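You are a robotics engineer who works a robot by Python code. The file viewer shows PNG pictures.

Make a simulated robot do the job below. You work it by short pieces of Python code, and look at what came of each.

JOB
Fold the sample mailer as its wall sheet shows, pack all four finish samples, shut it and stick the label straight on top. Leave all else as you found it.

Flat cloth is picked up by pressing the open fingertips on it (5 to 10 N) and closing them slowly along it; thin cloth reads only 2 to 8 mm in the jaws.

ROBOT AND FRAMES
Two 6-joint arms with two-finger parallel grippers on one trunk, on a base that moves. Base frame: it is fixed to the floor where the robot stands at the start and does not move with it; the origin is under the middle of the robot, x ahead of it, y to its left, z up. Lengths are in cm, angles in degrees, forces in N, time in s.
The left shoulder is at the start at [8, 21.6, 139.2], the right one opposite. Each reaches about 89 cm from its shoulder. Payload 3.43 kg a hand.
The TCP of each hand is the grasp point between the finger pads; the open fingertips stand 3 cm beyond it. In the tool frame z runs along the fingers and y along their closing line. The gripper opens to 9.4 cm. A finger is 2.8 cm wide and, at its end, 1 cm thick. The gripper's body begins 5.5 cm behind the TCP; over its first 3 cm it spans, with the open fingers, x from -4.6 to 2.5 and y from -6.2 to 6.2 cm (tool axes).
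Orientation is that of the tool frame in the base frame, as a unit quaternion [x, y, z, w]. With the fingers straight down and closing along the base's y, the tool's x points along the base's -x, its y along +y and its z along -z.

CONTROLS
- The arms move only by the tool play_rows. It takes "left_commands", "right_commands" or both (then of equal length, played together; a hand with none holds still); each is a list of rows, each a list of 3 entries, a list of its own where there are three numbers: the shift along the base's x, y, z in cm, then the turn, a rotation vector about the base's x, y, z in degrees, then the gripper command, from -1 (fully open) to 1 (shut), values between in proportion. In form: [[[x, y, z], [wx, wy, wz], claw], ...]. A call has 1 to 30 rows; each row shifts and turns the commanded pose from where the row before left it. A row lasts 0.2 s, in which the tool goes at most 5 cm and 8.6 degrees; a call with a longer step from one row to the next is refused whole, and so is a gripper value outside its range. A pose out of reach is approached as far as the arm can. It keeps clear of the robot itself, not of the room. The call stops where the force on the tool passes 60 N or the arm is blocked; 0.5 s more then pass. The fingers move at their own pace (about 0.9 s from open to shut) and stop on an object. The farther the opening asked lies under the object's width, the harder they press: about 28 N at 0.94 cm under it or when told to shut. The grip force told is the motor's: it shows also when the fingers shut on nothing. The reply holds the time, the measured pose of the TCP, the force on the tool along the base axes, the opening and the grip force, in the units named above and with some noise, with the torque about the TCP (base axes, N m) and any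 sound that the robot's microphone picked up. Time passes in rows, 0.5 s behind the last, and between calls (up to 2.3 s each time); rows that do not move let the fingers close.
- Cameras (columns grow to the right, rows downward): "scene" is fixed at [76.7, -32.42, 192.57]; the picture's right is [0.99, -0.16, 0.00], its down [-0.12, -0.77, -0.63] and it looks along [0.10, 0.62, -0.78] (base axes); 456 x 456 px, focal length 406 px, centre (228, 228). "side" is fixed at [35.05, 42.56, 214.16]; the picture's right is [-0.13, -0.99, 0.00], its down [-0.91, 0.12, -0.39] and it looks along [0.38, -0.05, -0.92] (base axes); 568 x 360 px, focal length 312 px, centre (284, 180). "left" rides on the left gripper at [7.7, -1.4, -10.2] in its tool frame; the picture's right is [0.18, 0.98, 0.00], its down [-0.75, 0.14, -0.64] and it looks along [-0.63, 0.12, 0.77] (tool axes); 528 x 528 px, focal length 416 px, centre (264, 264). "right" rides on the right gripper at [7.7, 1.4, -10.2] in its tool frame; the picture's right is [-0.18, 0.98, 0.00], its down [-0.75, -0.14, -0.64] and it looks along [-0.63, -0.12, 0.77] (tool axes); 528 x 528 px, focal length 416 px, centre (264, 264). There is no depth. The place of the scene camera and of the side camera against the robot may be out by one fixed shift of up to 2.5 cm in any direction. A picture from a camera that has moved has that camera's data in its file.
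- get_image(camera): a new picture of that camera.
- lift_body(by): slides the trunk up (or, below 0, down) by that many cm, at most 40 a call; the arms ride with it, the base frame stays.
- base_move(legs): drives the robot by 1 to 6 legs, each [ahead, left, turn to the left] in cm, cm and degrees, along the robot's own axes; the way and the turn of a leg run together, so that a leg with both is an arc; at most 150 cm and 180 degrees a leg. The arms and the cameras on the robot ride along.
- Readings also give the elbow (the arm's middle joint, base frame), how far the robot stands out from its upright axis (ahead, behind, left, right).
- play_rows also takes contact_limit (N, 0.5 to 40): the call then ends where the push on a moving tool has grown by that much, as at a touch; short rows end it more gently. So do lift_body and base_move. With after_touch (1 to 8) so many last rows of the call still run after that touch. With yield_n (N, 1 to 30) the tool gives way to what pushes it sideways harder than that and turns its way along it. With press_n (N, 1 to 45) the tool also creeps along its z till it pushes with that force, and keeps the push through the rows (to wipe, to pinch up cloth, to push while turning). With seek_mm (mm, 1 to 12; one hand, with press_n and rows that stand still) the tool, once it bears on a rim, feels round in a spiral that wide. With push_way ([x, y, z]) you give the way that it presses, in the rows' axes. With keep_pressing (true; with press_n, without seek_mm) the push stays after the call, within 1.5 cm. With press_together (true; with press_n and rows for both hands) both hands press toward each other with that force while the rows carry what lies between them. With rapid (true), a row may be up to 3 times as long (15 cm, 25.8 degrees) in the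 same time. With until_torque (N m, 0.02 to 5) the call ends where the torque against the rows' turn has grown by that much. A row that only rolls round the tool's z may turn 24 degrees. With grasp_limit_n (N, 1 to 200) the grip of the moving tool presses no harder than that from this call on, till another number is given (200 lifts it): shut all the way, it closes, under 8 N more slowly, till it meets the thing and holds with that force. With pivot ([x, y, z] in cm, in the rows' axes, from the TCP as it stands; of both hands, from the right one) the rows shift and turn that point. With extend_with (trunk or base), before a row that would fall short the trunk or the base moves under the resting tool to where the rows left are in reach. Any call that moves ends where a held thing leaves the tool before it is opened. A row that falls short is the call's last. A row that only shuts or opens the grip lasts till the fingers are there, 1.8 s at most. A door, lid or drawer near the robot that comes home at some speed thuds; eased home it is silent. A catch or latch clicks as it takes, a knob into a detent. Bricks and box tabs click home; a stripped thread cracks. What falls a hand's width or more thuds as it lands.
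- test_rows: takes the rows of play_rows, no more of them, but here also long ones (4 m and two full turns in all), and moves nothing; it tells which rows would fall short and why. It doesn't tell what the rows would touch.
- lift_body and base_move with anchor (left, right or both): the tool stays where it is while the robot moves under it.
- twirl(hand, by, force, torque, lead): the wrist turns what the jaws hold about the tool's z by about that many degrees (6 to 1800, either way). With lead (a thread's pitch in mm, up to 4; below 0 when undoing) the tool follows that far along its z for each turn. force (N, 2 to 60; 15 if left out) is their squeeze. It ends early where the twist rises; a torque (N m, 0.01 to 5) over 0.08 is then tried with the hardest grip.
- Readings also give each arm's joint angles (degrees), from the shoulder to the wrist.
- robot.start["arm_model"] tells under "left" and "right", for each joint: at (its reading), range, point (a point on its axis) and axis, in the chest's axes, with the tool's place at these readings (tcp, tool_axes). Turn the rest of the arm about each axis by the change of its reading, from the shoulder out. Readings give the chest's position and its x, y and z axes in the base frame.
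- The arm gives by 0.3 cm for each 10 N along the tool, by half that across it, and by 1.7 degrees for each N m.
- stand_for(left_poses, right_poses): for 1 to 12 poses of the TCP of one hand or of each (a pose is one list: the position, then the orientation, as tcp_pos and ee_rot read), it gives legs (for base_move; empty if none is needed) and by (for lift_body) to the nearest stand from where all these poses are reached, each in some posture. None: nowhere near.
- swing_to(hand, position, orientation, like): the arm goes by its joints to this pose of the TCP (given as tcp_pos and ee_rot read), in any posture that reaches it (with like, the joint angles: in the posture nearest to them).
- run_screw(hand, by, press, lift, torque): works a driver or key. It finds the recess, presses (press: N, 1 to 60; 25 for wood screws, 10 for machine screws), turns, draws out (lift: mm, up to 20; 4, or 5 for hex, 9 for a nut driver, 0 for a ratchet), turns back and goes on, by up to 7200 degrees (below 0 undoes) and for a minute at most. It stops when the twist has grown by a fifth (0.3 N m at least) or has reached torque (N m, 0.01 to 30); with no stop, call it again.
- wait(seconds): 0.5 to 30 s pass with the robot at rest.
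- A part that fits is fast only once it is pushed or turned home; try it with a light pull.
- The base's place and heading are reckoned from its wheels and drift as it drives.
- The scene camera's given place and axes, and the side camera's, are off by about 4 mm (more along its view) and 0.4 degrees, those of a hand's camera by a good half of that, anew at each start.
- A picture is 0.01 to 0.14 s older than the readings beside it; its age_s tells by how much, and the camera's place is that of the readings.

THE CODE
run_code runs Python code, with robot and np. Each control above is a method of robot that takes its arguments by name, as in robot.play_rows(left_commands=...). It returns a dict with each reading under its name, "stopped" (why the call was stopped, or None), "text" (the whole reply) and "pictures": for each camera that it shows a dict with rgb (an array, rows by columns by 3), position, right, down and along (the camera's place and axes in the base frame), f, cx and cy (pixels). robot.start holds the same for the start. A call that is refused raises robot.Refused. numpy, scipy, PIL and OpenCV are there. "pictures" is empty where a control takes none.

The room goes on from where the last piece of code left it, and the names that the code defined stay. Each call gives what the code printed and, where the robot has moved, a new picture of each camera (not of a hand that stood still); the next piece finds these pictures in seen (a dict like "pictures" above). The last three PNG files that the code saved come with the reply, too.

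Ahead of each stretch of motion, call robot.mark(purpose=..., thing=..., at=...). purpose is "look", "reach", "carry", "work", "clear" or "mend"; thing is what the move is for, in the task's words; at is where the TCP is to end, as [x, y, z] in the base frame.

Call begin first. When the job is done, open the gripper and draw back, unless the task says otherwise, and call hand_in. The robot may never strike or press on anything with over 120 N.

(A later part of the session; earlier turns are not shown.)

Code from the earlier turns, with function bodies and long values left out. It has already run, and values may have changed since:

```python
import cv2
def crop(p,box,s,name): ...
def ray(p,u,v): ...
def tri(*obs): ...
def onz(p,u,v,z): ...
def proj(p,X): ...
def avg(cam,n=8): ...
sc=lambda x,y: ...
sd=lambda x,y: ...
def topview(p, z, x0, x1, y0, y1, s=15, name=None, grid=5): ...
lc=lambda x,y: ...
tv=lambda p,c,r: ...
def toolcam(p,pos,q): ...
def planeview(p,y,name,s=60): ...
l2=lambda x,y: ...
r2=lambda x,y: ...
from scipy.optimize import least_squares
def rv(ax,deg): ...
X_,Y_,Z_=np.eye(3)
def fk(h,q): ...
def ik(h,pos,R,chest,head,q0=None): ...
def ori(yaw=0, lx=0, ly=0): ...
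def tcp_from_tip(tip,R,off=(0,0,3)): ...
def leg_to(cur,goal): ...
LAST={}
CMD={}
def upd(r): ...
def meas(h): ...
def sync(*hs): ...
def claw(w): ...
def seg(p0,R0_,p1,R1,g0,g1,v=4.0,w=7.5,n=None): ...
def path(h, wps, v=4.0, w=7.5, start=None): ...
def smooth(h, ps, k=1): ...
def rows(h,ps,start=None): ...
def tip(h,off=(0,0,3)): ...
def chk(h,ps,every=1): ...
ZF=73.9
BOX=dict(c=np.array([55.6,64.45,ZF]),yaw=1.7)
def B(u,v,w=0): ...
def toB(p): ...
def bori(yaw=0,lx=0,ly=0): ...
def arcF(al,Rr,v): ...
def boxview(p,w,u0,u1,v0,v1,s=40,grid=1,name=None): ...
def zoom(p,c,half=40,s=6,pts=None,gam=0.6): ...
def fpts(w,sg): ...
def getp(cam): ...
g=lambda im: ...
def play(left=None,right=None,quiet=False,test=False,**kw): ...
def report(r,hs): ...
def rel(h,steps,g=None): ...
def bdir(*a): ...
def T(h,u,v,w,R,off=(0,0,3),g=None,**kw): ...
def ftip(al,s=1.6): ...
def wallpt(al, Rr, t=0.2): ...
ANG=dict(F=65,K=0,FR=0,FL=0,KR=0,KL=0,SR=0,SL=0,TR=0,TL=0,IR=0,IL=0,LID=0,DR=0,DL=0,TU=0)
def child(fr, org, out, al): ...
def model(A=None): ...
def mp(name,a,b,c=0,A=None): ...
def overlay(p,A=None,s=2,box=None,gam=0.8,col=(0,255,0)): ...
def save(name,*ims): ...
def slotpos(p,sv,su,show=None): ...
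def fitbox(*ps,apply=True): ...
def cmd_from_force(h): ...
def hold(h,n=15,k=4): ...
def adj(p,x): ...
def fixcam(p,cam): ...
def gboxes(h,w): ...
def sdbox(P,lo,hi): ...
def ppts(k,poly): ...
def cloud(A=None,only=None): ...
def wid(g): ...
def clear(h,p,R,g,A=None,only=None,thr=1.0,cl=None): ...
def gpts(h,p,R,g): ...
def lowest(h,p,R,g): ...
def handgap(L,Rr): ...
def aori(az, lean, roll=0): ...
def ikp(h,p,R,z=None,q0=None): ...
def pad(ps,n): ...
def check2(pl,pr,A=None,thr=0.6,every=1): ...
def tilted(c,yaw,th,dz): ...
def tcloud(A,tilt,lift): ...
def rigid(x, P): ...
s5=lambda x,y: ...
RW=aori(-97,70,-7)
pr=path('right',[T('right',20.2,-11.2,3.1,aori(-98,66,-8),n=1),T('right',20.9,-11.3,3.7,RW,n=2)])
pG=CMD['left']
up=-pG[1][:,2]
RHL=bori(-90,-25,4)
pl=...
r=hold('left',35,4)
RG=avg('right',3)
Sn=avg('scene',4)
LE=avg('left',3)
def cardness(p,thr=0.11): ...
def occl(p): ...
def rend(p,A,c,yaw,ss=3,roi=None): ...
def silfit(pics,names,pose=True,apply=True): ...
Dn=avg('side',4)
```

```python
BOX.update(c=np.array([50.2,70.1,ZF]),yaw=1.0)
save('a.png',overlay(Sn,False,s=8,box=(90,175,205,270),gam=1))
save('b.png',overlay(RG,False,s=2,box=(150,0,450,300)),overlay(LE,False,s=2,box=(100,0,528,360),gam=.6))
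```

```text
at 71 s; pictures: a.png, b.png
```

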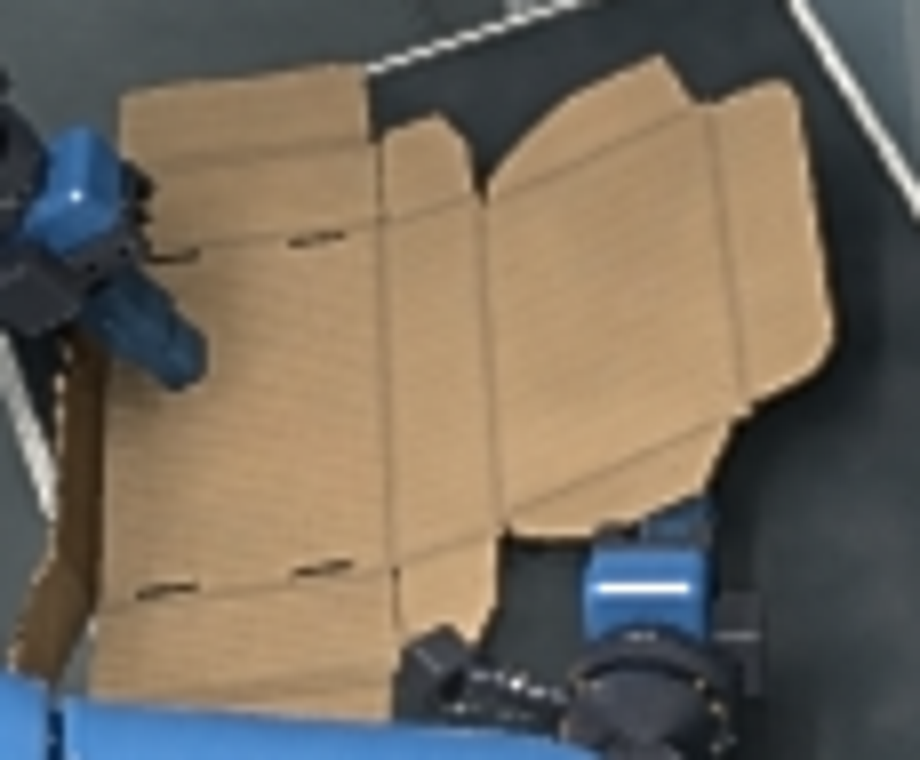

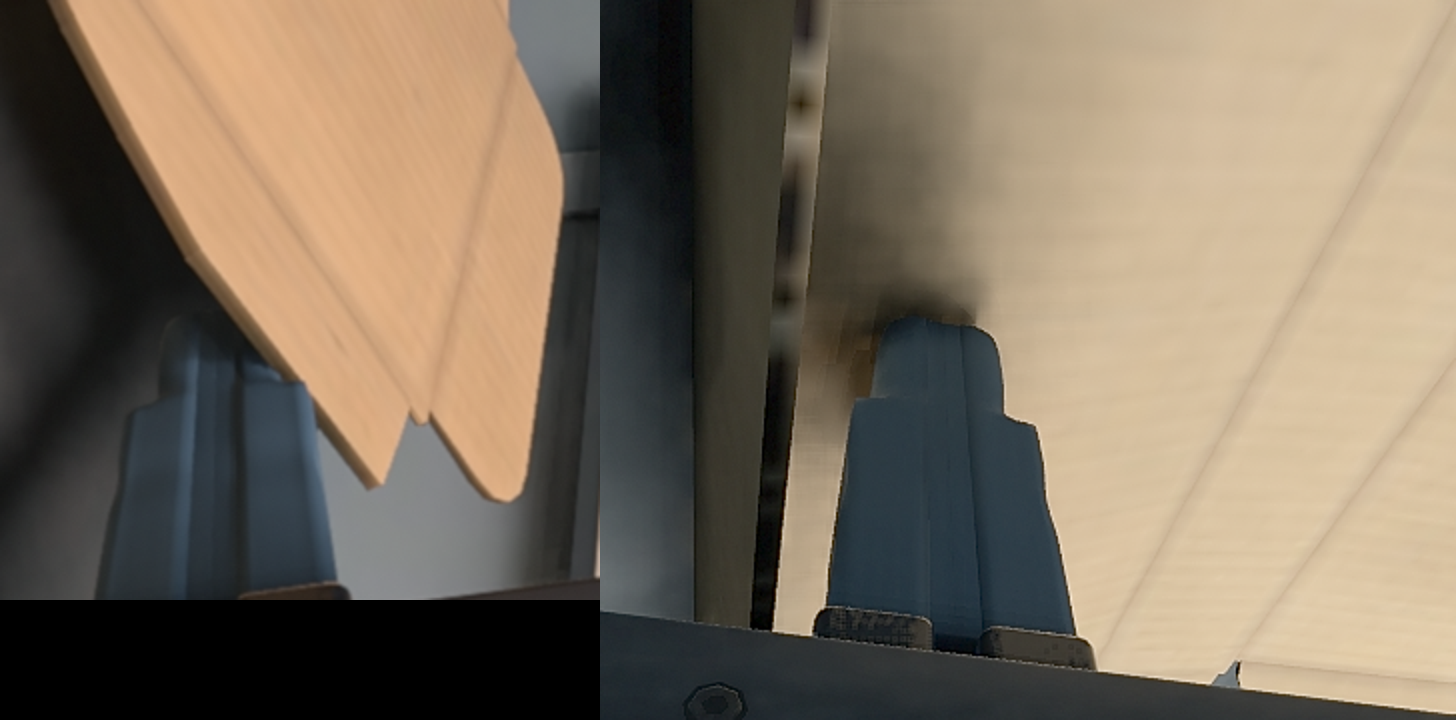

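```python
def ptfit(obs,names,pose=True,apply=True):
    # obs: (picture,(u,v),panel,(a,b[,c])[, (a2,b2[,c2]) for a point anywhere on that line])
    x0=np.array([0,0,0]+[ANG[n] for n in names],float)
    def res(x):
        M=model(dict(zip(names,x[3:])));c=B(x[0],x[1]);Rb=rv(Z_,BOX['yaw']+x[2]);o=[]
        for ob in obs:
            p,uv,k=ob[:3];(oo,ex,ey,n)=M[k][0]
            W=[c+Rb@(oo+q[0]*ex+q[1]*ey+(q[2] if len(q)>2 else 0)*n) for q in ob[3:]]
            sg=0.6 if p['rgb'].shape[0]!=528 else 3
            if len(W)==1: o+=list((proj(p,W[0])-uv)/sg)
            else:
                oo_,d=ray(p,*uv);nn=np.cross(W[0]-oo_,W[1]-oo_);o.append(d@nn/np.linalg.norm(nn)*p['f']/sg)
        return np.r_[o,(x-x0)*np.array([.3 if pose else 100]*2+[.1 if pose else 100]+[.01]*len(names))]
    s=least_squares(res,x0,loss='soft_l1');x=s.x
    print('fit',x[:3].round(2),dict(zip(names,x[3:].round(1).tolist())),'max res %.1f'%np.abs(s.fun).max())
    if apply: BOX['c']=B(x[0],x[1]);BOX['yaw']+=x[2];ANG.update(zip(names,x[3:].tolist()));print(BOX)
s8=lambda x,y:(90+x/8,175+y/8);r2=lambda x,y:(150+x/2,y/2);l2=lambda x,y:(100+(x-600)/2,y/2)
obs=[(Sn,s8(174,258),'floor',(10.15,-3.45)),(Sn,s8(317,240),'floor',(10.15,3.45)),(Sn,s8(167,591),'floor',(-10.15,-3.45)),(Sn,s8(323,569),'floor',(-10.15,3.45)),
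(Sn,s8(120,99),'IL',(-6.3,5.1)),(Sn,s8(365,65),'IL',(6.3,5.1)),(Sn,s8(662,57),'DL',(10.7,4.3)),(Sn,s8(484,200),'K',(9.65,5.15)),(Sn,s8(503,525),'K',(-9.65,5.15)),(Sn,s8(750,410),'LID',(-9.65,12.8)),
(RG,r2(382,484),'DR',(10.7,4.3)),(RG,r2(199,252),'DR',(5.7,4.3)),(RG,r2(427,421),'LID',(-9.65,12.8)),(RG,r2(516,55),'LID',(9.65,12.8)),
(LE,l2(1110,650),'K',(-9,0),(9,0)),(LE,l2(1430,45),'K',(-9,0),(9,0)),(LE,l2(1240,661),'LID',(-9.6,0.3)),(LE,l2(1450,375),'LID',(-9,0),(9,0)),
(LE,l2(829,5),'F',(-9,5.15),(9,5.15)),(LE,l2(774,620),'F',(-9,5.15),(9,5.15)),(LE,l2(693,20),'F',(-9,0,-.25),(9,0,-.25)),(LE,l2(694,600),'F',(-9,0,-.25),(9,0,-.25))]
ANG.update(K=17,LID=6,DR=10,F=80)
ptfit(obs,['K','LID','DR','F'])
save('a.png',overlay(RG,s=1),overlay(LE,s=1));save('b.png',overlay(Sn,s=8,box=(90,175,205,270),gam=1))
print(clear('right',*meas('right'),1))
```

```text
fit [ 0.16 -0.01  0.47] {'K': 15.2, 'LID': 9.1, 'DR': 16.2, 'F': 83.1} max res 2.6
{'c': array([50.36401741, 70.09314739, 73.9       ]), 'yaw': np.float64(1.4658829642412718)}
[(-0.11, 'DR', 'fp2'), (-0.08, 'DR', 'fp'), (0.75, 'DR', 'fm2'), (0.8, 'DR', 'fm')]
at 71 s; pictures: a.png, b.png
```

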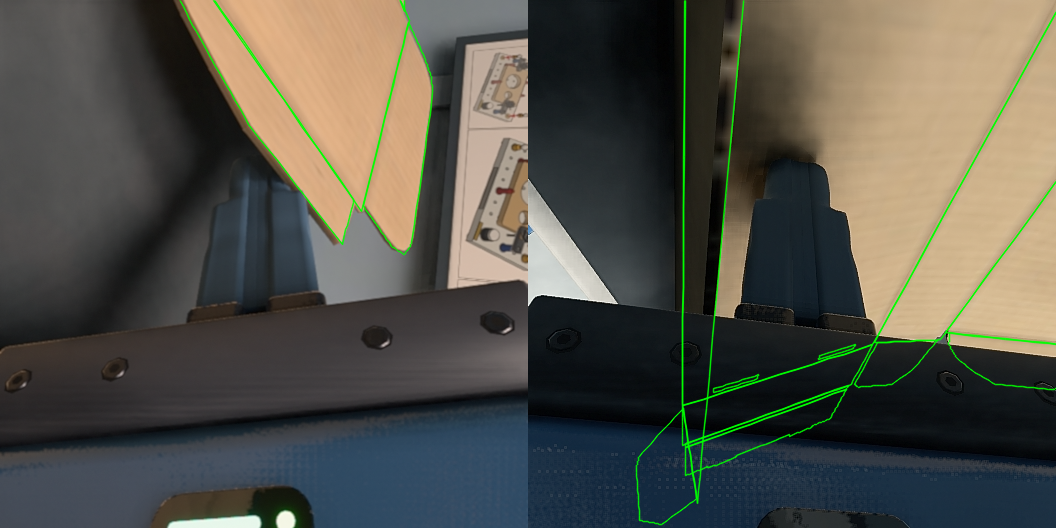

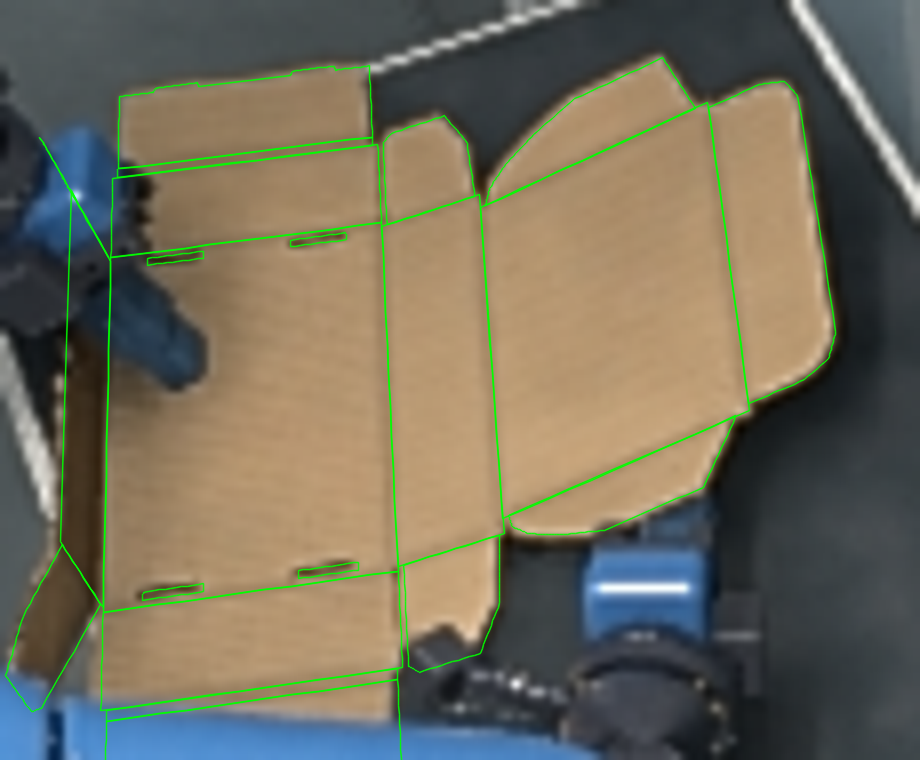

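```python
def touch(h,R,g,A,panel,a,b,only=None,off=(0,0,3),gap=0.0):
    # tool pose with its point off behind panel's (a,b), moved along the normal until the fingers just touch the outer face
    o,ex,ey,n=model(A)[panel][0];Rb=rv(Z_,BOX['yaw']);P=np.vstack(list(cloud(A,only or[panel]).values()));bx=[v for k,v in gboxes(h,wid(g)).items() if k[0]=='f']
    t=5.0
    for i in range(40):
        p=tcp_from_tip(B(*(o+a*ex+b*ey-t*n)),R,off);Q=(P-p)@R;d=min(sdbox(Q,lo,hi).min() for lo,hi in bx)-gap
        if d<0.02 or t<-3: break
        t-=d
    return p,R,g
pr=[]
for K,L,az,v,b in[(17.5,77,-95,-11.9,8.7),(22,83,-92,-11.7,8.6),(28,85,-89,-11.2,8.3),(35,86,-87,-10.2,7.8),(42,86,-85,-9.0,7.3),(48,85,-85,-8.3,7.0)]:
    A=dict(K=K,LID=8,DR=12);R=aori(az,L,az+90);q=touch('right',R,1,A,'LID',v,b,['LID','DR']);pr.append(q)
    print(K,toB(q[0]+3*R[:,2]).round(1),lowest('right',*q),clear('right',*q,A=A,thr=.5)[:3],ikp('right',q[0],R))
print(toB(tip('right')))
pr=path('right',[(p,R,g,dict(n=1)) for p,R,g in pr])
print([np.round(np.linalg.norm(x[1]),1) for x in rows('right',pr)],play(right=pr,test=True))
```

```text
17.5 [ 20.1 -11.9   3.7] {'fp': 3.7, 'fm': 2.6, 'body': -0.5, 'cam': 5.8} [(0.01, 'DR', 'fp2'), (0.39, 'DR', 'fp')] m31 [15, 24, 33, 81, -80, -32]
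22 [ 19.6 -11.7   4.8] {'fp': 4.8, 'fm': 3.8, 'body': -0.3, 'cam': 5.7} [(0.01, 'DR', 'fp2'), (0.2, 'DR', 'fp')] !0.2 m10 [15, 33, 12, 85, -85, -44]
28 [ 18.7 -11.2   6. ] {'fp': 6.0, 'fm': 5.0, 'body': 0.6, 'cam': 6.5} [(0.02, 'DR', 'fp'), (0.02, 'DR', 'fp2')] !0.2 m10 [14, 34, 12, 85, -88, -44]
35 [ 17.7 -10.2   7. ] {'fp': 7.0, 'fm': 5.9, 'body': 1.4, 'cam': 7.2} [(0.0, 'DR', 'fp'), (0.1, 'DR', 'fp2')] m21 [13, 29, 23, 85, -90, -38]
42 [16.6 -9.   7.8] {'fp': 7.8, 'fm': 6.7, 'body': 2.2, 'cam': 8.0} [(0.02, 'LID', 'fp'), (0.04, 'DR', 'fp'), (0.12, 'DR', 'fp2')] m24 [11, 25, 33, 85, -91, -32]
48 [15.5 -8.3  8.6] {'fp': 8.6, 'fm': 7.5, 'body': 3.1, 'cam': 9.0} [(0.01, 'DR', 'fp2'), (0.01, 'LID', 'fp'), (0.05, 'DR', 'fp')] m25 [10, 19, 45, 85, -90, -26]
[ 19.96111516 -12.18016572   3.87840365]
[np.float64(7.8), np.float64(6.7), np.float64(3.6), np.float64(2.2), np.float64(2.0), np.float64(1.0)] True
at 71 s; pictures: scene, side
```

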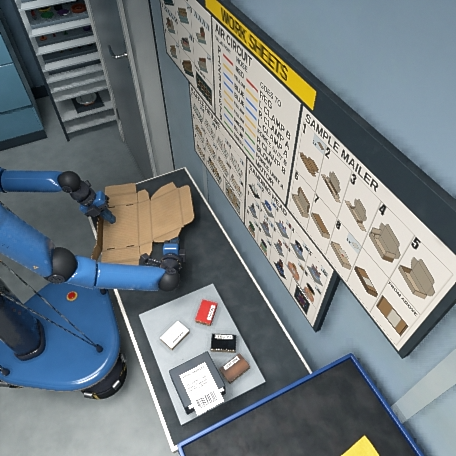

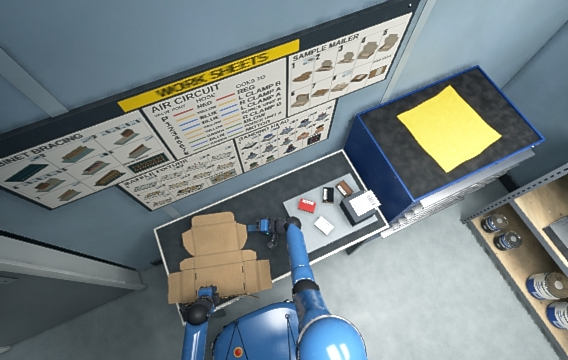

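```python
pr=[]
for K,L,az,v,b in[(18,75,-97,-12.0,8.8),(23,80,-96,-11.9,8.7),(29,83,-94,-11.6,8.5),(36,85,-90,-10.8,8.1),(43,85,-86,-9.6,7.5),(50,85,-84,-8.4,7.0)]:
    A=dict(K=K,LID=8,DR=15);R=aori(az,L,az+90);q=touch('right',R,1,A,'LID',v,b,['LID','DR']);pr.append(q)
    print(K,toB(q[0]+3*R[:,2]).round(1),lowest('right',*q),clear('right',*q,A=A,thr=.5)[:3],ikp('right',q[0],R))
if min(lowest('right',*q)['body'] for q in pr)>0 and play(right=pr,test=True):
    robot.mark(purpose='work',thing='fold the back wall up',at=[float(a) for a in pr[-1][0]])
    r=play(right=pr+[pr[-1]]*2)
    ANG.update(K=50,LID=6,DR=8)
    RG=avg('right',3);Sn=avg('scene',4);LE=avg('left',3)
    save('a.png',overlay(RG,s=1),overlay(LE,s=1));save('b.png',overlay(Sn,s=7,box=(90,160,205,275),gam=1))
```

```text
18 [ 20.1 -12.    3.9] {'fp': 3.9, 'fm': 2.9, 'body': 0.1, 'cam': 6.5} [(0.01, 'DR', 'fp2'), (0.42, 'DR', 'fp')] m37 [14, 20, 43, 79, -78, -26]
23 [ 19.5 -11.9   5.2] {'fp': 5.2, 'fm': 4.1, 'body': 0.5, 'cam': 6.7} [(0.01, 'DR', 'fp2'), (0.24, 'DR', 'fp')] m34 [15, 20, 40, 83, -81, -29]
29 [ 18.8 -11.6   6.4] {'fp': 6.4, 'fm': 5.4, 'body': 1.3, 'cam': 7.3} [(0.02, 'DR', 'fp2'), (0.1, 'DR', 'fp')] m30 [15, 20, 40, 85, -85, -29]
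36 [ 17.6 -10.8   7.5] {'fp': 7.5, 'fm': 6.5, 'body': 2.1, 'cam': 8.0} [(0.02, 'DR', 'fp'), (0.09, 'DR', 'fp2')] m27 [14, 21, 39, 85, -88, -29]
43 [16.6 -9.6  8.1] {'fp': 8.1, 'fm': 7.1, 'body': 2.7, 'cam': 8.6} [(0.01, 'DR', 'fp'), (0.02, 'LID', 'fp'), (0.27, 'DR', 'fp2')] m25 [12, 22, 40, 84, -90, -29]
50 [15.2 -8.4  8.9] {'fp': 8.9, 'fm': 7.8, 'body': 3.4, 'cam': 9.3} [(0.01, 'LID', 'fp'), (0.04, 'DR', 'fp'), (0.07, 'DR', 'fp2')] m24 [10, 19, 46, 84, -91, -25]
right tcp [65.94 59.1  83.29] tipB [14.97 -8.41  9.15] err [-0.23 -0.02  0.27] 0.5deg F [2.4, 0.7, 0.9] T [0.0, 0.04, 0.0] w 0.02 gf 22.3 q [10, 18, 0, 46, 84, -91, -25]
    clock: 73.0
at 73 s; pictures: scene, right, side, a.png, b.png
```

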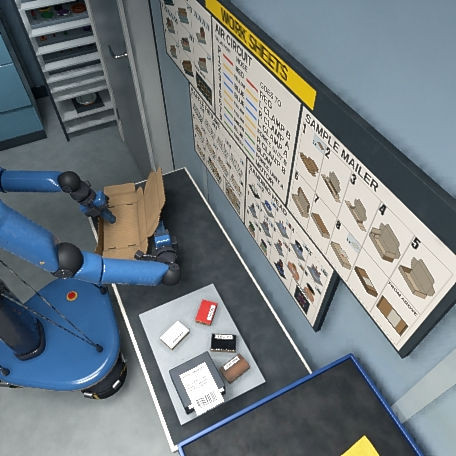

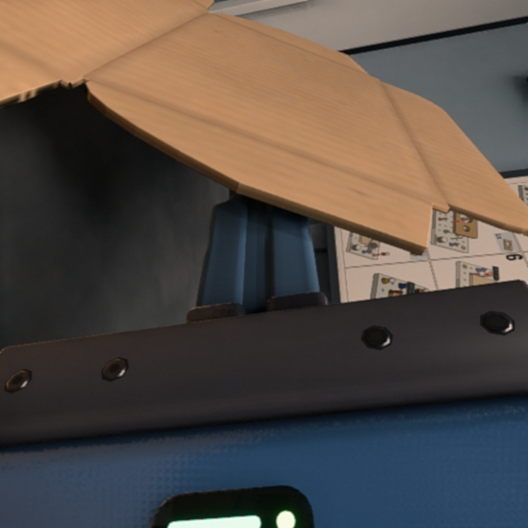

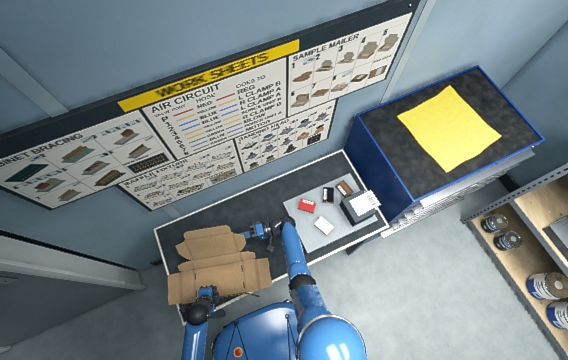

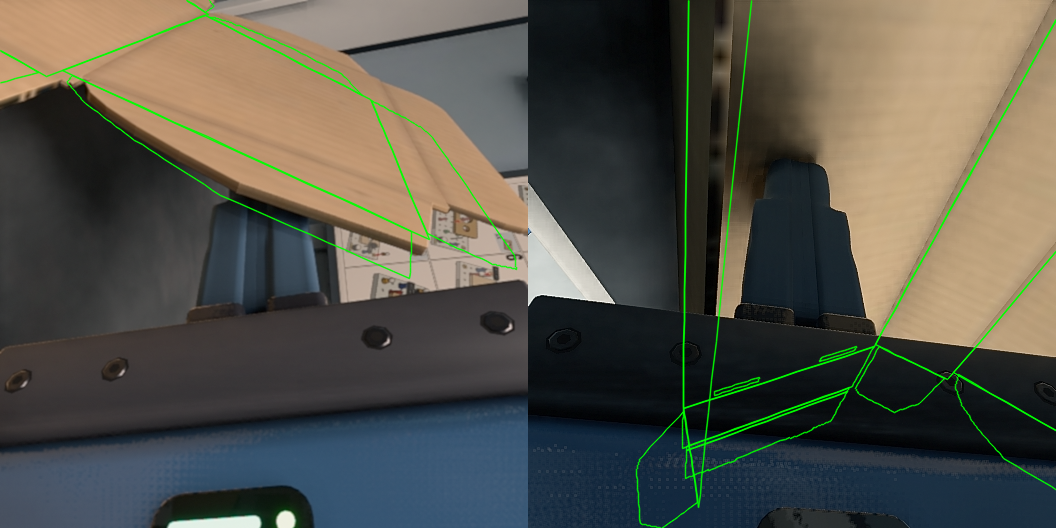

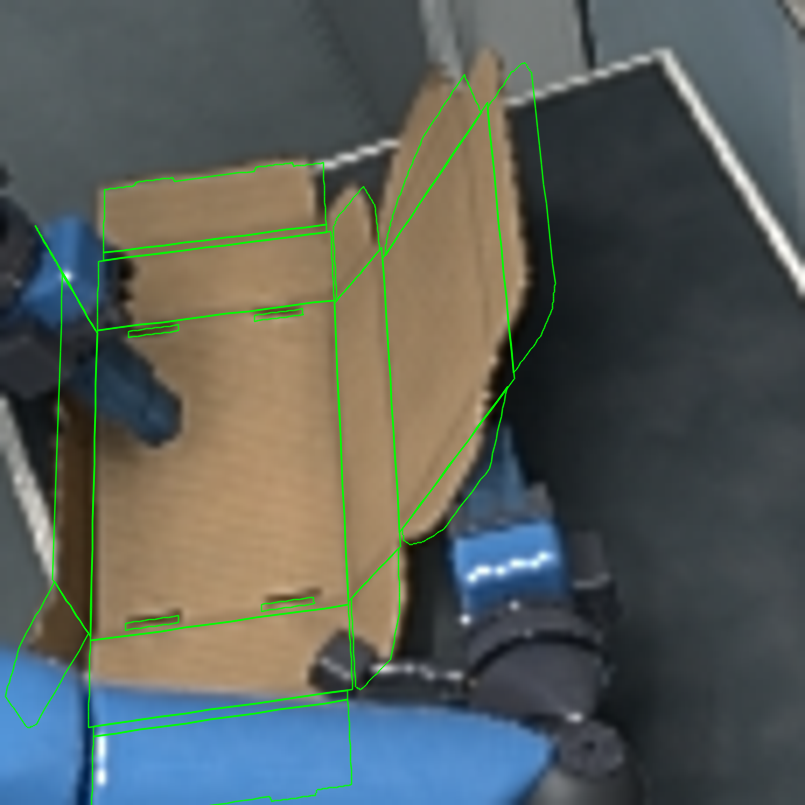

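```python
s7=lambda x,y:(90+x/7,160+y/7)
obs=[(Sn,s7(152,617),'floor',(-10.15,-3.45)),(Sn,s7(293,596),'floor',(-10.15,3.45)),(Sn,s7(274,309),'floor',(10.15,3.45)),(Sn,s7(99,186),'IL',(-6.3,5.1)),(Sn,s7(313,158),'IL',(6.3,5.1)),
(RG,(84,81),'LID',(-9.6,0)),(RG,(238,184),'DR',(5.7,4.3)),(RG,(426,247),'DR',(10.7,4.3)),(RG,(444,208),'LID',(-9.65,12.8)),(RG,(382,80),'LID',(9.65,12.8)),(RG,(208,13),'LID',(9.6,0)),
(LE,(351,325),'K',(-9,0),(9,0)),(LE,(520,12),'K',(-9,0),(9,0))]
ptfit(obs,['K','LID','DR'])
pr=[]
for K,L,az,v,b in[(58,85,-84,-8.0,6.8),(68,84,-84,-7.8,6.6),(79,82,-85,-7.7,6.4),(90,80,-86,-7.7,6.2),(101,78,-88,-7.7,6),(111,76,-90,-7.7,6),(119,75,-92,-7.7,6),(124,75,-93,-7.7,6)]:
    A=dict(K=K,LID=6,DR=6);R=aori(az,L,az+90);q=touch('right',R,1,A,'LID',v,b,['LID','DR']);pr.append(q)
    print(K,toB(q[0]+3*R[:,2]).round(1),clear('right',*q,A=A,thr=.8)[:3],ikp('right',q[0],R),clear('left',*meas('left'),1,A=A,only=['LID','TU','K','DL'],thr=2)[:2],handgap((*meas('left'),1),q))
print(play(right=pr,test=True))
```

```text
fit [0.19 0.39 1.63] {'K': 50.6, 'LID': 11.0, 'DR': 7.4} max res 3.0
{'c': array([50.54848396, 70.48888096, 73.9       ]), 'yaw': np.float64(3.099691367143924)}
58 [14.  -8.   9.6] [(0.01, 'DR', 'fp2'), (0.05, 'LID', 'fp'), (0.1, 'DR', 'fp')] m24 [9, 18, 49, 84, -91, -23] [] 15.4
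68 [12.1 -7.8 10.6] [(0.01, 'LID', 'fp'), (0.03, 'DR', 'fp2'), (0.12, 'DR', 'fp')] m24 [8, 12, 60, 83, -91, -18] [] 13.6
79 [ 9.8 -7.7 11.3] [(0.0, 'LID', 'fp'), (0.03, 'DR', 'fp2'), (0.09, 'LID', 'fm')] m25 [8, 6, 71, 82, -90, -13] [] 11.6
90 [ 7.5 -7.7 11.5] [(0.0, 'LID', 'fm'), (0.09, 'LID', 'fp'), (0.11, 'DR', 'fm2')] m27 [8, 1, 79, 80, -88, -10] [] 9.9
101 [ 5.5 -7.7 11.3] [(0.0, 'LID', 'fm'), (0.07, 'DR', 'fm2'), (0.14, 'DR', 'fm')] m29 [7, -4, 85, 78, -86, -8] [] 8.4
111 [ 3.7 -7.7 11. ] [(0.0, 'LID', 'fm'), (0.09, 'DR', 'fm2'), (0.18, 'DR', 'fm')] m32 [6, -8, 91, 77, -83, -6] [] 7.2
119 [ 2.2 -7.7 10.5] [(0.0, 'LID', 'fm'), (0.05, 'DR', 'fm2'), (0.2, 'DR', 'fm')] m35 [6, -11, 94, 76, -80, -6] [(0.18, 'LID', 'body'), (0.76, 'TU', 'neck')] 6.5
124 [ 1.2 -7.7 10.1] [(0.01, 'DR', 'fm2'), (0.01, 'LID', 'fm'), (0.16, 'DR', 'fm')] m36 [5, -13, 94, 76, -79, -6] [(-1.15, 'TU', 'neck'), (-0.98, 'LID', 'body')] 6.2
True
at 73 s; pictures: scene, side
```

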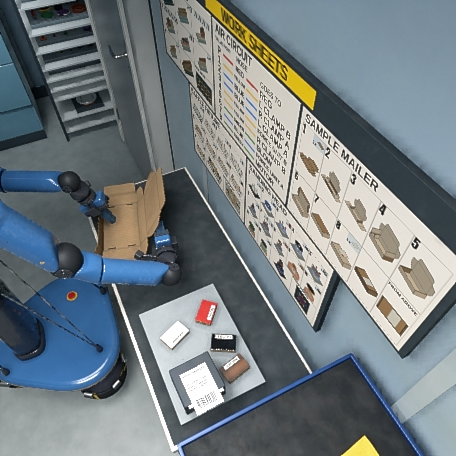

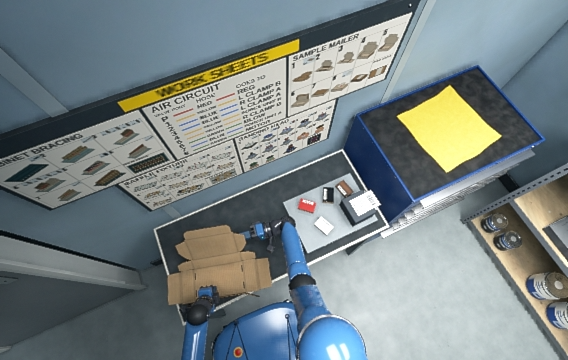

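```python
pr=[]
for K,LID,L,az,v,b in[(58,10,85,-84,-8.0,6.3),(68,9,83,-83,-7.7,5.3),(79,8,80,-83,-7.5,4.3),(90,7,77,-84,-7.5,3.4),(101,6,75,-86,-7.5,2.8),(111,5,73,-88,-7.5,2.5),(120,4,72,-90,-7.5,2.4),(127,2,72,-91,-7.5,2.3)]:
    A=dict(K=K,LID=LID,DR=5);R=aori(az,L,az+90);q=touch('right',R,1,A,'LID',v,b,['LID','DR','K','KR']);pr.append(q)
    print(K,toB(q[0]+3*R[:,2]).round(1),lowest('right',*q)['body'],clear('right',*q,A=A,thr=.5)[:3],ikp('right',q[0],R),clear('left',*meas('left'),1,A=A,only=['LID','TU','K','DL'],thr=2)[:2],handgap((*meas('left'),1),q))
if play(right=pr,test=True):
    robot.mark(purpose='work',thing='over-bend the back wall',at=[float(a) for a in pr[-1][0]])
    r=play(right=pr+[pr[-1]]*3);print(r['left_force'])
    ANG.update(K=126,LID=2,DR=3)
    RG=avg('right',3);Sn=avg('scene',4);LE=avg('left',3)
    save('a.png',overlay(RG,s=1),overlay(LE,s=1));save('b.png',overlay(Sn,s=7,box=(70,150,185,275),gam=1))
```

```text
58 [13.4 -8.   9.5] 4.1 [(0.0, 'DR', 'fp2'), (0.02, 'LID', 'fp'), (0.12, 'DR', 'fp')] m24 [9, 16, 51, 84, -91, -23] [] 14.9
68 [11.4 -7.7  9.5] 4.4 [(0.0, 'LID', 'fp'), (0.04, 'DR', 'fp2'), (0.15, 'DR', 'fp')] m24 [8, 12, 59, 82, -91, -19] [] 13.0
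79 [ 9.4 -7.5  9.3] 4.6 [(0.02, 'LID', 'fp'), (0.08, 'LID', 'fm'), (0.12, 'DR', 'fp2')] m25 [7, 8, 67, 80, -90, -16] [] 11.2
90 [ 7.8 -7.5  8.7] 4.6 [(0.0, 'LID', 'fm'), (0.1, 'LID', 'fp'), (0.18, 'DR', 'fm2')] m27 [7, 4, 73, 77, -88, -13] [] 9.8
101 [ 6.5 -7.5  8.3] 4.5 [(0.01, 'LID', 'fm'), (0.17, 'DR', 'fm2'), (0.26, 'DR', 'fm')] m29 [6, 0, 78, 76, -86, -11] [] 8.9
111 [ 5.3 -7.5  7.9] 4.4 [(0.0, 'LID', 'fm'), (0.15, 'DR', 'fm2'), (0.27, 'DR', 'fm')] m32 [6, -3, 82, 74, -83, -9] [] 8.1
120 [ 4.1 -7.5  7.5] 4.2 [(0.0, 'LID', 'fm'), (0.1, 'DR', 'fm2'), (0.22, 'DR', 'fm')] m35 [5, -6, 85, 73, -80, -9] [(0.27, 'LID', 'body'), (0.98, 'TU', 'neck')] 7.5
127 [ 3.4 -7.5  7.1] 3.8 [(0.01, 'LID', 'fm'), (0.1, 'DR', 'fm2'), (0.27, 'DR', 'fm')] m36 [5, -8, 86, 74, -79, -9] [(-1.12, 'TU', 'neck'), (-1.06, 'LID', 'body')] 7.3
right tcp [54.29 60.12 82.12] tipB [ 3.24 -7.7   7.31] err [-0.21 -0.21  0.22] 0.6deg F [2.6, 1.1, 0.9] T [0.06, -0.03, -0.09] w 0.02 gf 21.7 q [5, -8, 0, 86, 74, -79, -9]
    clock: 75.3
[-2.3, 3.4, 32.6]
at 75 s; pictures: scene, right, side, a.png, b.png
```

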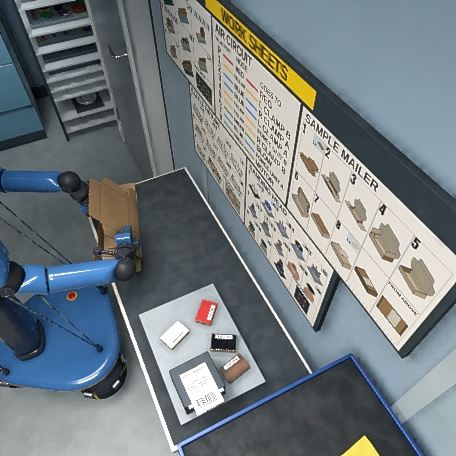

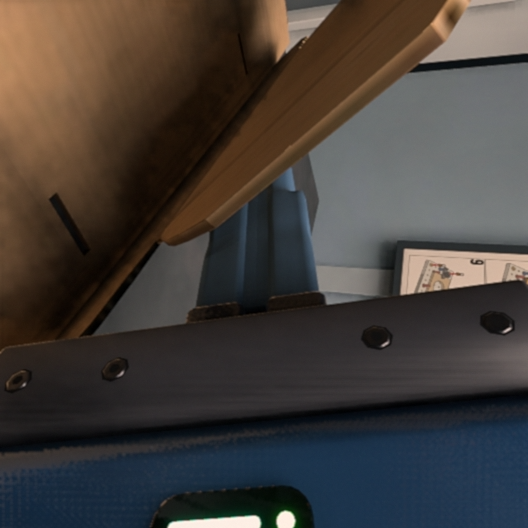

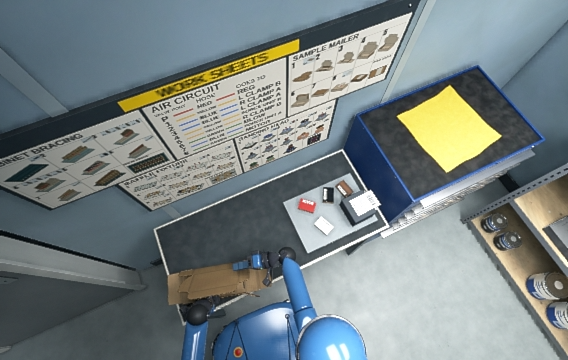

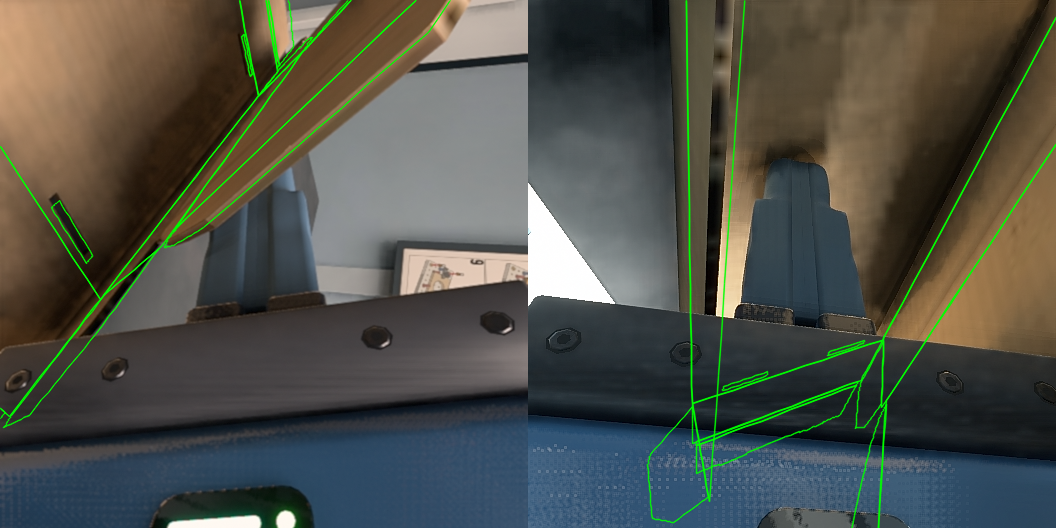

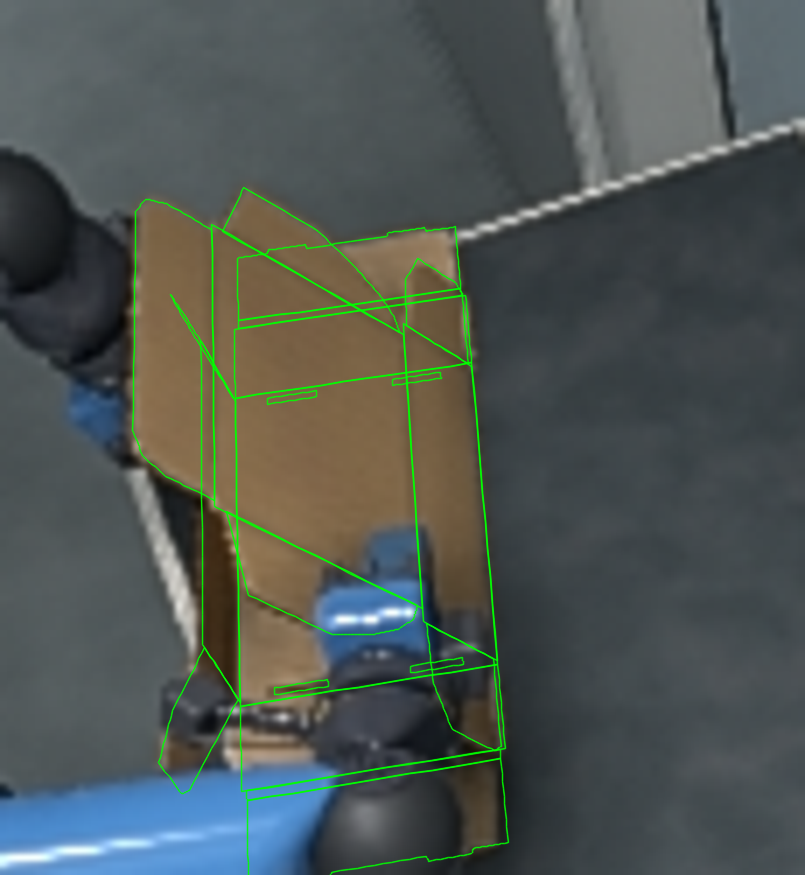

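```python
def link(h,qs,v=3.5,w=7.5): return path(h,[(q[0],q[1],q[2],q[3] if len(q)>3 else {}) for q in qs],v=v,w=w)
qs=[]
for K,LID,L,az,v,b in[(131,1,72,-91,-7.5,2.3),(131,1,72,-91,-7.5,2.3),(118,3,72,-90,-7.6,2.3),(100,3,72,-87,-7.8,2.3),(82,3,72,-84,-8.0,2.3),(66,3,72,-82,-8.4,2.3),(57,3,72,-81,-9.2,2.0)]:
    A=dict(K=K,LID=LID,DR=3);R=aori(az,L,az+90);qs.append(touch('right',R,1,A,'LID',v,b,['LID','DR','K','KR']))
R=aori(-80,66,10);A=dict(K=55,LID=3,DR=3)
qs.append(touch('right',R,1,A,'KR',4.2,2.5,['KR','K','DR','LID'],gap=.3));R=aori(-80,62,10)
qs.append(touch('right',R,1,A,'KR',2.9,4.2,['KR','K','DR','LID'],gap=.2))
for q in qs[-3:]: print(toB(q[0]+3*q[1][:,2]).round(1),lowest('right',*q),clear('right',*q,A=A,thr=.8)[:3],ikp('right',q[0],q[1]))
pr=link('right',qs)
if lowest('right',*qs[-1])['body']>0 and play(right=pr,test=True):
    robot.mark(purpose='reach',thing='right back ear',at=[float(a) for a in pr[-1][0]])
    r=play(right=pr);print(r['left_force'])
    ANG.update(K=66,LID=3,DR=2)
    RG=avg('right',3);Sn=avg('scene',4);LE=avg('left',3);Dn=avg('side',4)
    save('a.png',overlay(RG,s=1),overlay(LE,s=1));save('b.png',overlay(Sn,s=7,box=(80,150,195,275),gam=1),overlay(Dn,s=6,box=(160,215,290,320),gam=1))
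```

```text
[12.3 -9.2  4.9] {'fp': 4.9, 'fm': 3.9, 'body': 1.7, 'cam': 8.1} [(-0.19, 'DR', 'fp2'), (0.0, 'DR', 'fp'), (0.01, 'LID', 'fp')] m26 [9, 16, 54, 71, -89, -22]
[ 10.9 -13.    2.1] {'fp': 2.1, 'fm': 1.1, 'body': -0.1, 'cam': 6.5} [(0.31, 'KR', 'fp'), (0.52, 'KR', 'fp2'), (0.75, 'KR', 'fm2')] m24 [13, 14, 55, 64, -91, -24]
[ 10.3 -14.7   0.9] {'fp': 0.9, 'fm': -0.0, 'body': -0.6, 'cam': 6.1} [(0.22, 'KR', 'fp2'), (0.36, 'KR', 'fp')] m24 [14, 12, 58, 59, -91, -23]
at 75 s; pictures: none, as the robot has not moved
```

```python
qs=qs[:6]
A=dict(K=57,LID=3,DR=3);qs.append(touch('right',aori(-81,72,9),1,A,'LID',-9.6,2.0,['LID','DR','K','KR']))
qs.append(touch('right',aori(-80,62,10),1,A,'KR',4.8,3.3,['KR','K','DR','LID'],gap=.3))
qs.append(touch('right',aori(-80,52,10),1,A,'KR',2.9,3.9,['KR','K','DR','LID'],gap=.15))
for q in qs[-3:]: print(toB(q[0]+3*q[1][:,2]).round(1),lowest('right',*q),clear('right',*q,A=A,thr=.8)[:3],ikp('right',q[0],q[1]))
pr=link('right',qs)
if min(min(lowest('right',*q).values()) for q in qs)>0 and play(right=pr,test=True):
    robot.mark(purpose='reach',thing='right back ear',at=[float(a) for a in pr[-1][0]])
    r=play(right=pr);print(r['left_force'])
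    ANG.update(K=66,LID=3,DR=2)
    RG=avg('right',3);Sn=avg('scene',4);LE=avg('left',3);Dn=avg('side',4)
    save('a.png',overlay(RG,s=1),overlay(LE,s=1));save('b.png',overlay(Sn,s=7,box=(80,150,195,275),gam=1),overlay(Dn,s=6,box=(160,215,290,320),gam=1))
```

```text
[12.2 -9.6  5. ] {'fp': 5.0, 'fm': 4.0, 'body': 1.7, 'cam': 8.2} [(0.0, 'DR', 'fp2'), (0.22, 'DR', 'fp'), (0.22, 'LID', 'fp')] m25 [9, 16, 54, 71, -90, -22]
[ 11.  -13.8   2.8] {'fp': 2.8, 'fm': 1.9, 'body': 1.3, 'cam': 8.0} [(0.3, 'KR', 'fp'), (0.76, 'KR', 'fm')] m23 [13, 12, 62, 60, -92, -19]
[ 10.5 -14.4   0.9] {'fp': 0.9, 'fm': 0.1, 'body': 1.3, 'cam': 8.0} [(0.16, 'KR', 'fp2'), (0.38, 'KR', 'fp'), (0.74, 'KR', 'fm2')] m25 [11, 9, 69, 51, -90, -15]
right tcp [62.15 54.38 76.88] tipB [ 10.32 -14.38   1.13] err [-0.15  0.01  0.21] 0.4deg F [0.2, 1.3, 0.1] T [-0.01, 0.01, -0.02] w 0.02 gf 22.2 q [11, 9, 0, 70, 51, -90, -15]
    clock: 78.7
[-2.4, 3.5, 35.1]
at 79 s; pictures: scene, right, side, a.png, b.png
```

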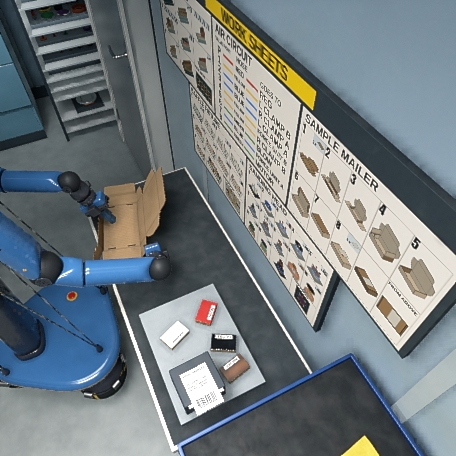

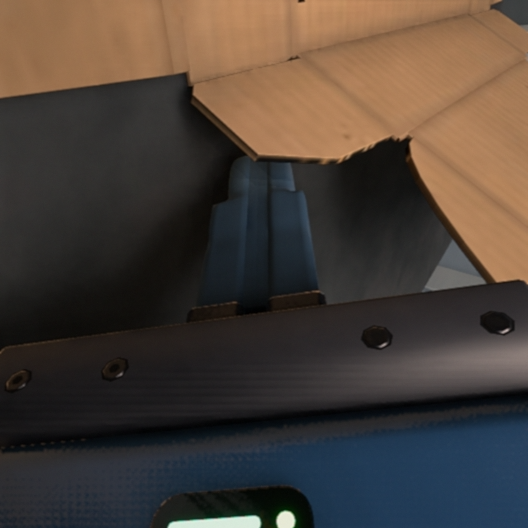

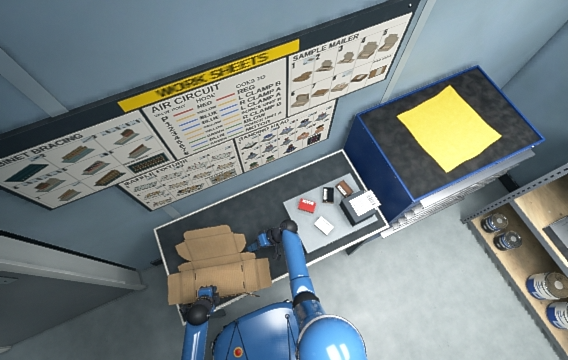

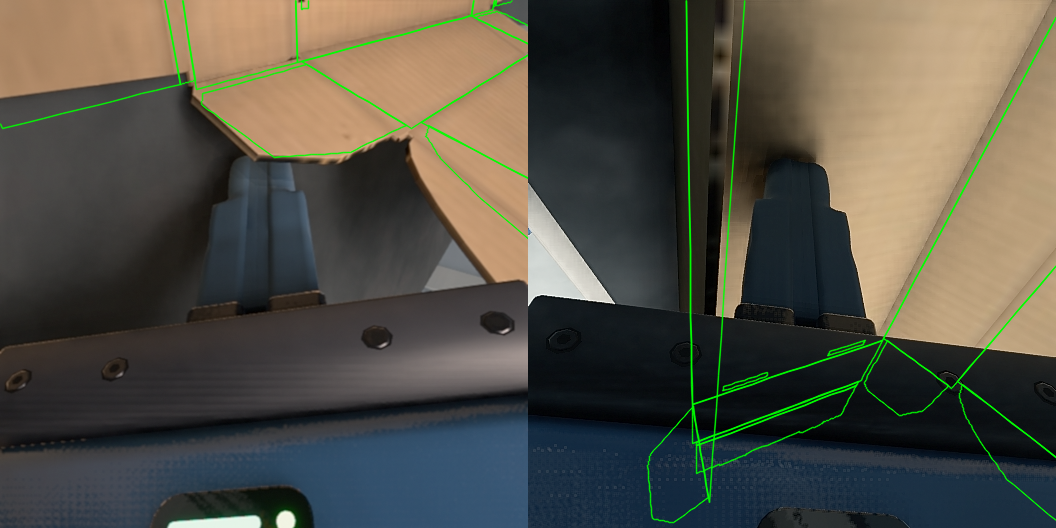

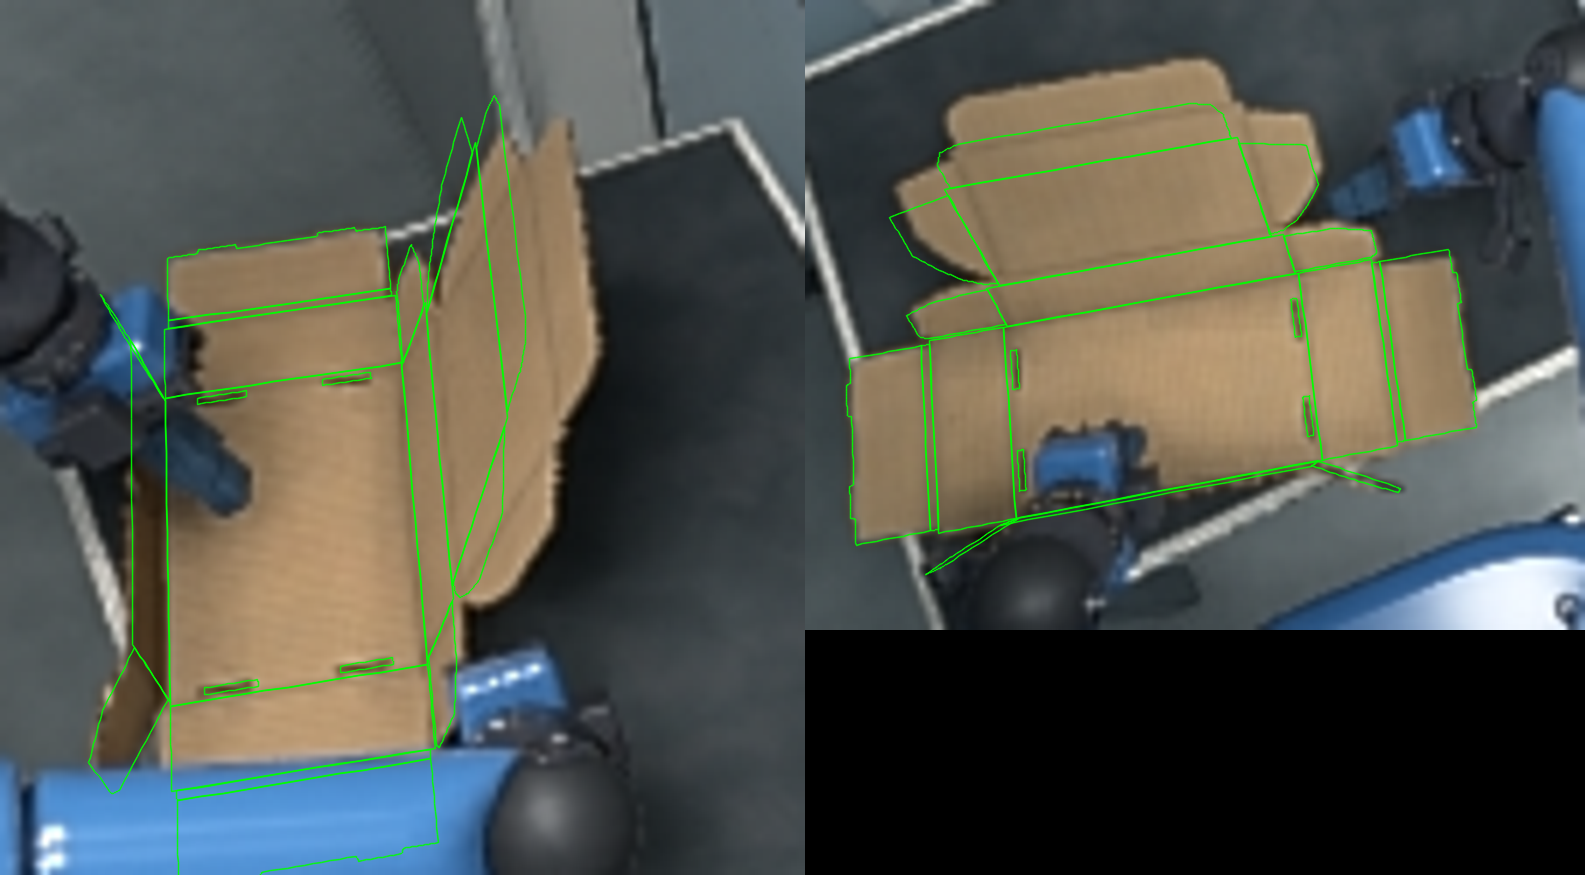

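```python
s7=lambda x,y:(80+x/7,150+y/7);d6=lambda x,y:(160+(x-805)/6,215+y/6)
obs=[(Sn,s7(229,688),'floor',(-10.15,-3.45)),(Sn,s7(366,665),'floor',(-10.15,3.45)),(Sn,s7(346,378),'floor',(10.15,3.45)),(Sn,s7(168,258),'IL',(-6.3,5.1)),(Sn,s7(385,228),'IL',(6.3,5.1)),
(Dn,d6(894,187),'DL',(10.7,4.3)),(Dn,d6(1310,113),'DR',(10.7,4.3)),(Dn,d6(1243,102),'LID',(-9.65,12.8)),(Sn,s7(507,135),'DL',(10.7,4.3)),
(RG,(410,137),'LID',(-9.6,0)),(RG,(258,155),'KR',(3.65,6.1)),(RG,(193,93),'KR',(.75,6.1)),(RG,(334,160),'KR',(4.72,3.7)),(RG,(187,73),'IR',(6.3,0)),(RG,(2,98),'IR',(6.3,0),(6.3,5)),(RG,(492,11),'LID',(9.6,0))]
ANG.update(K=57,LID=0,DR=0)
ptfit(obs,['K','LID','DR','KR'])
qs=[]
for be,K,L,az,a,b in[(8,60,52,-82,2.9,4.0),(22,64,52,-85,2.8,4.1),(38,66,52,-88,2.7,4.2),(56,66,52,-90,2.6,4.3),(75,64,52,-92,2.5,4.3),(95,62,52,-95,2.4,4.3),(114,60,52,-99,2.4,4.3),(131,58,52,-104,2.4,4.3),(145,57,52,-109,2.4,4.3),(155,56,52,-113,2.4,4.3)]:
    A=dict(K=K,KR=be);R=aori(az,L,az+90);q=touch('right',R,1,A,'KR',a,b);qs.append(q)
    print(be,toB(q[0]+3*R[:,2]).round(1),min(lowest('right',*q).values()),clear('right',*q,A=A,thr=.9)[:4],ikp('right',q[0],R),handgap((*meas('left'),1),q))
```

```text
fit [-0.2  -0.11 -0.69] {'K': 56.7, 'LID': 2.4, 'DR': -4.4, 'KR': 0.8} max res 16.7
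{'c': array([50.35037627, 70.36545526, 73.9       ]), 'yaw': np.float64(2.4108363271220927)}
8 [  9.4 -14.8   1.7] 0.9 [(0.01, 'KR', 'fp'), (0.14, 'KR', 'fp2'), (0.46, 'KR', 'fm2'), (0.55, 'KR', 'fm')] m25 [12, 5, 76, 51, -90, -12] 17.9
22 [  8.  -15.    2.4] 1.6 [(0.01, 'KR', 'fp'), (0.4, 'KR', 'fp2'), (0.56, 'KR', 'fm'), (0.79, 'KR', 'fm2')] m26 [12, 0, 82, 52, -89, -9] 17.0
38 [  6.6 -14.9   2.9] 2.1 [(0.02, 'KR', 'fp'), (0.61, 'KR', 'fm'), (0.77, 'KR', 'fp2')] m27 [12, -4, 88, 52, -88, -6] 16.1
56 [  5.2 -14.3   3.5] 2.6 [(0.01, 'KR', 'fp'), (0.71, 'KR', 'fm')] m29 [11, -7, 92, 52, -86, -3] 14.8
75 [  4.2 -12.8   3.9] 3.1 [(0.01, 'KR', 'fp'), (0.64, 'KR', 'fm')] m33 [8, -10, 95, 52, -82, 0] 13.1
95 [  3.8 -11.    4.2] 3.3 [(0.0, 'KR', 'fp'), (0.59, 'KR', 'fm')] m38 [4, -11, 97, 52, -77, 5] 11.3
114 [ 4.  -9.6  4.2] 3.4 [(0.0, 'KR', 'fp'), (0.44, 'KR', 'fm')] m44 [0, -13, 99, 51, -71, 10] 10.2
131 [ 4.5 -8.4  4.1] 3.3 [(0.01, 'KR', 'fp'), (0.23, 'KR', 'fm')] m48 [-3, -14, 99, 50, -64, 16] 9.6
145 [ 5.1 -7.5  3.8] 3.0 [(0.01, 'KR', 'fp'), (0.09, 'KR', 'fm')] m48 [-7, -14, 99, 47, -57, 21] 9.2
155 [ 5.6 -7.   3.5] 2.7 [(0.02, 'KR', 'fp'), (0.04, 'KR', 'fm')] m48 [-9, -15, 99, 45, -52, 26] 8.6
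at 79 s; pictures: none, as the robot has not moved
```

```python
back=[]
for be,K,L,az in[(135,58,52,-105),(110,59,52,-99),(85,59,50,-94),(62,58,48,-90)]:
    back.append(touch('right',aori(az,L,az+90),1,dict(K=K,KR=be),'KR',2.4,4.4))
RE1=aori(-90,44,0)
back.append(T('right',1.0,-17.6,3.6,RE1,g=1))
pr=link('right',qs+[qs[-1]]+back)
if play(right=pr,test=True):
    robot.mark(purpose='work',thing='fold the right back ear in',at=[float(a) for a in qs[-1][0]])
    r=play(right=pr);print(r['left_force'])
    ANG.update(KR=78,DR=0,LID=1)
    RG=avg('right',3);Sn=avg('scene',4);LE=avg('left',3);Dn=avg('side',4)
    save('a.png',overlay(RG,s=2));save('b.png',overlay(Sn,s=7,box=(80,150,195,275),gam=1),overlay(Dn,s=6,box=(160,215,290,320),gam=1))
```

```text
right tcp [51.99 50.67 79.79] tipB [  0.83 -17.65   3.75] err [-0.19 -0.07  0.13] 0.6deg F [0.0, -0.1, 0.0] T [0.02, 0.04, 0.0] w 0.02 gf 21.7 q [13, -15, 0, 103, 44, -90, -2]
    clock: 82.8
[-4.8, 4.3, 35.1]
at 83 s; pictures: scene, right, side, a.png, b.png
```

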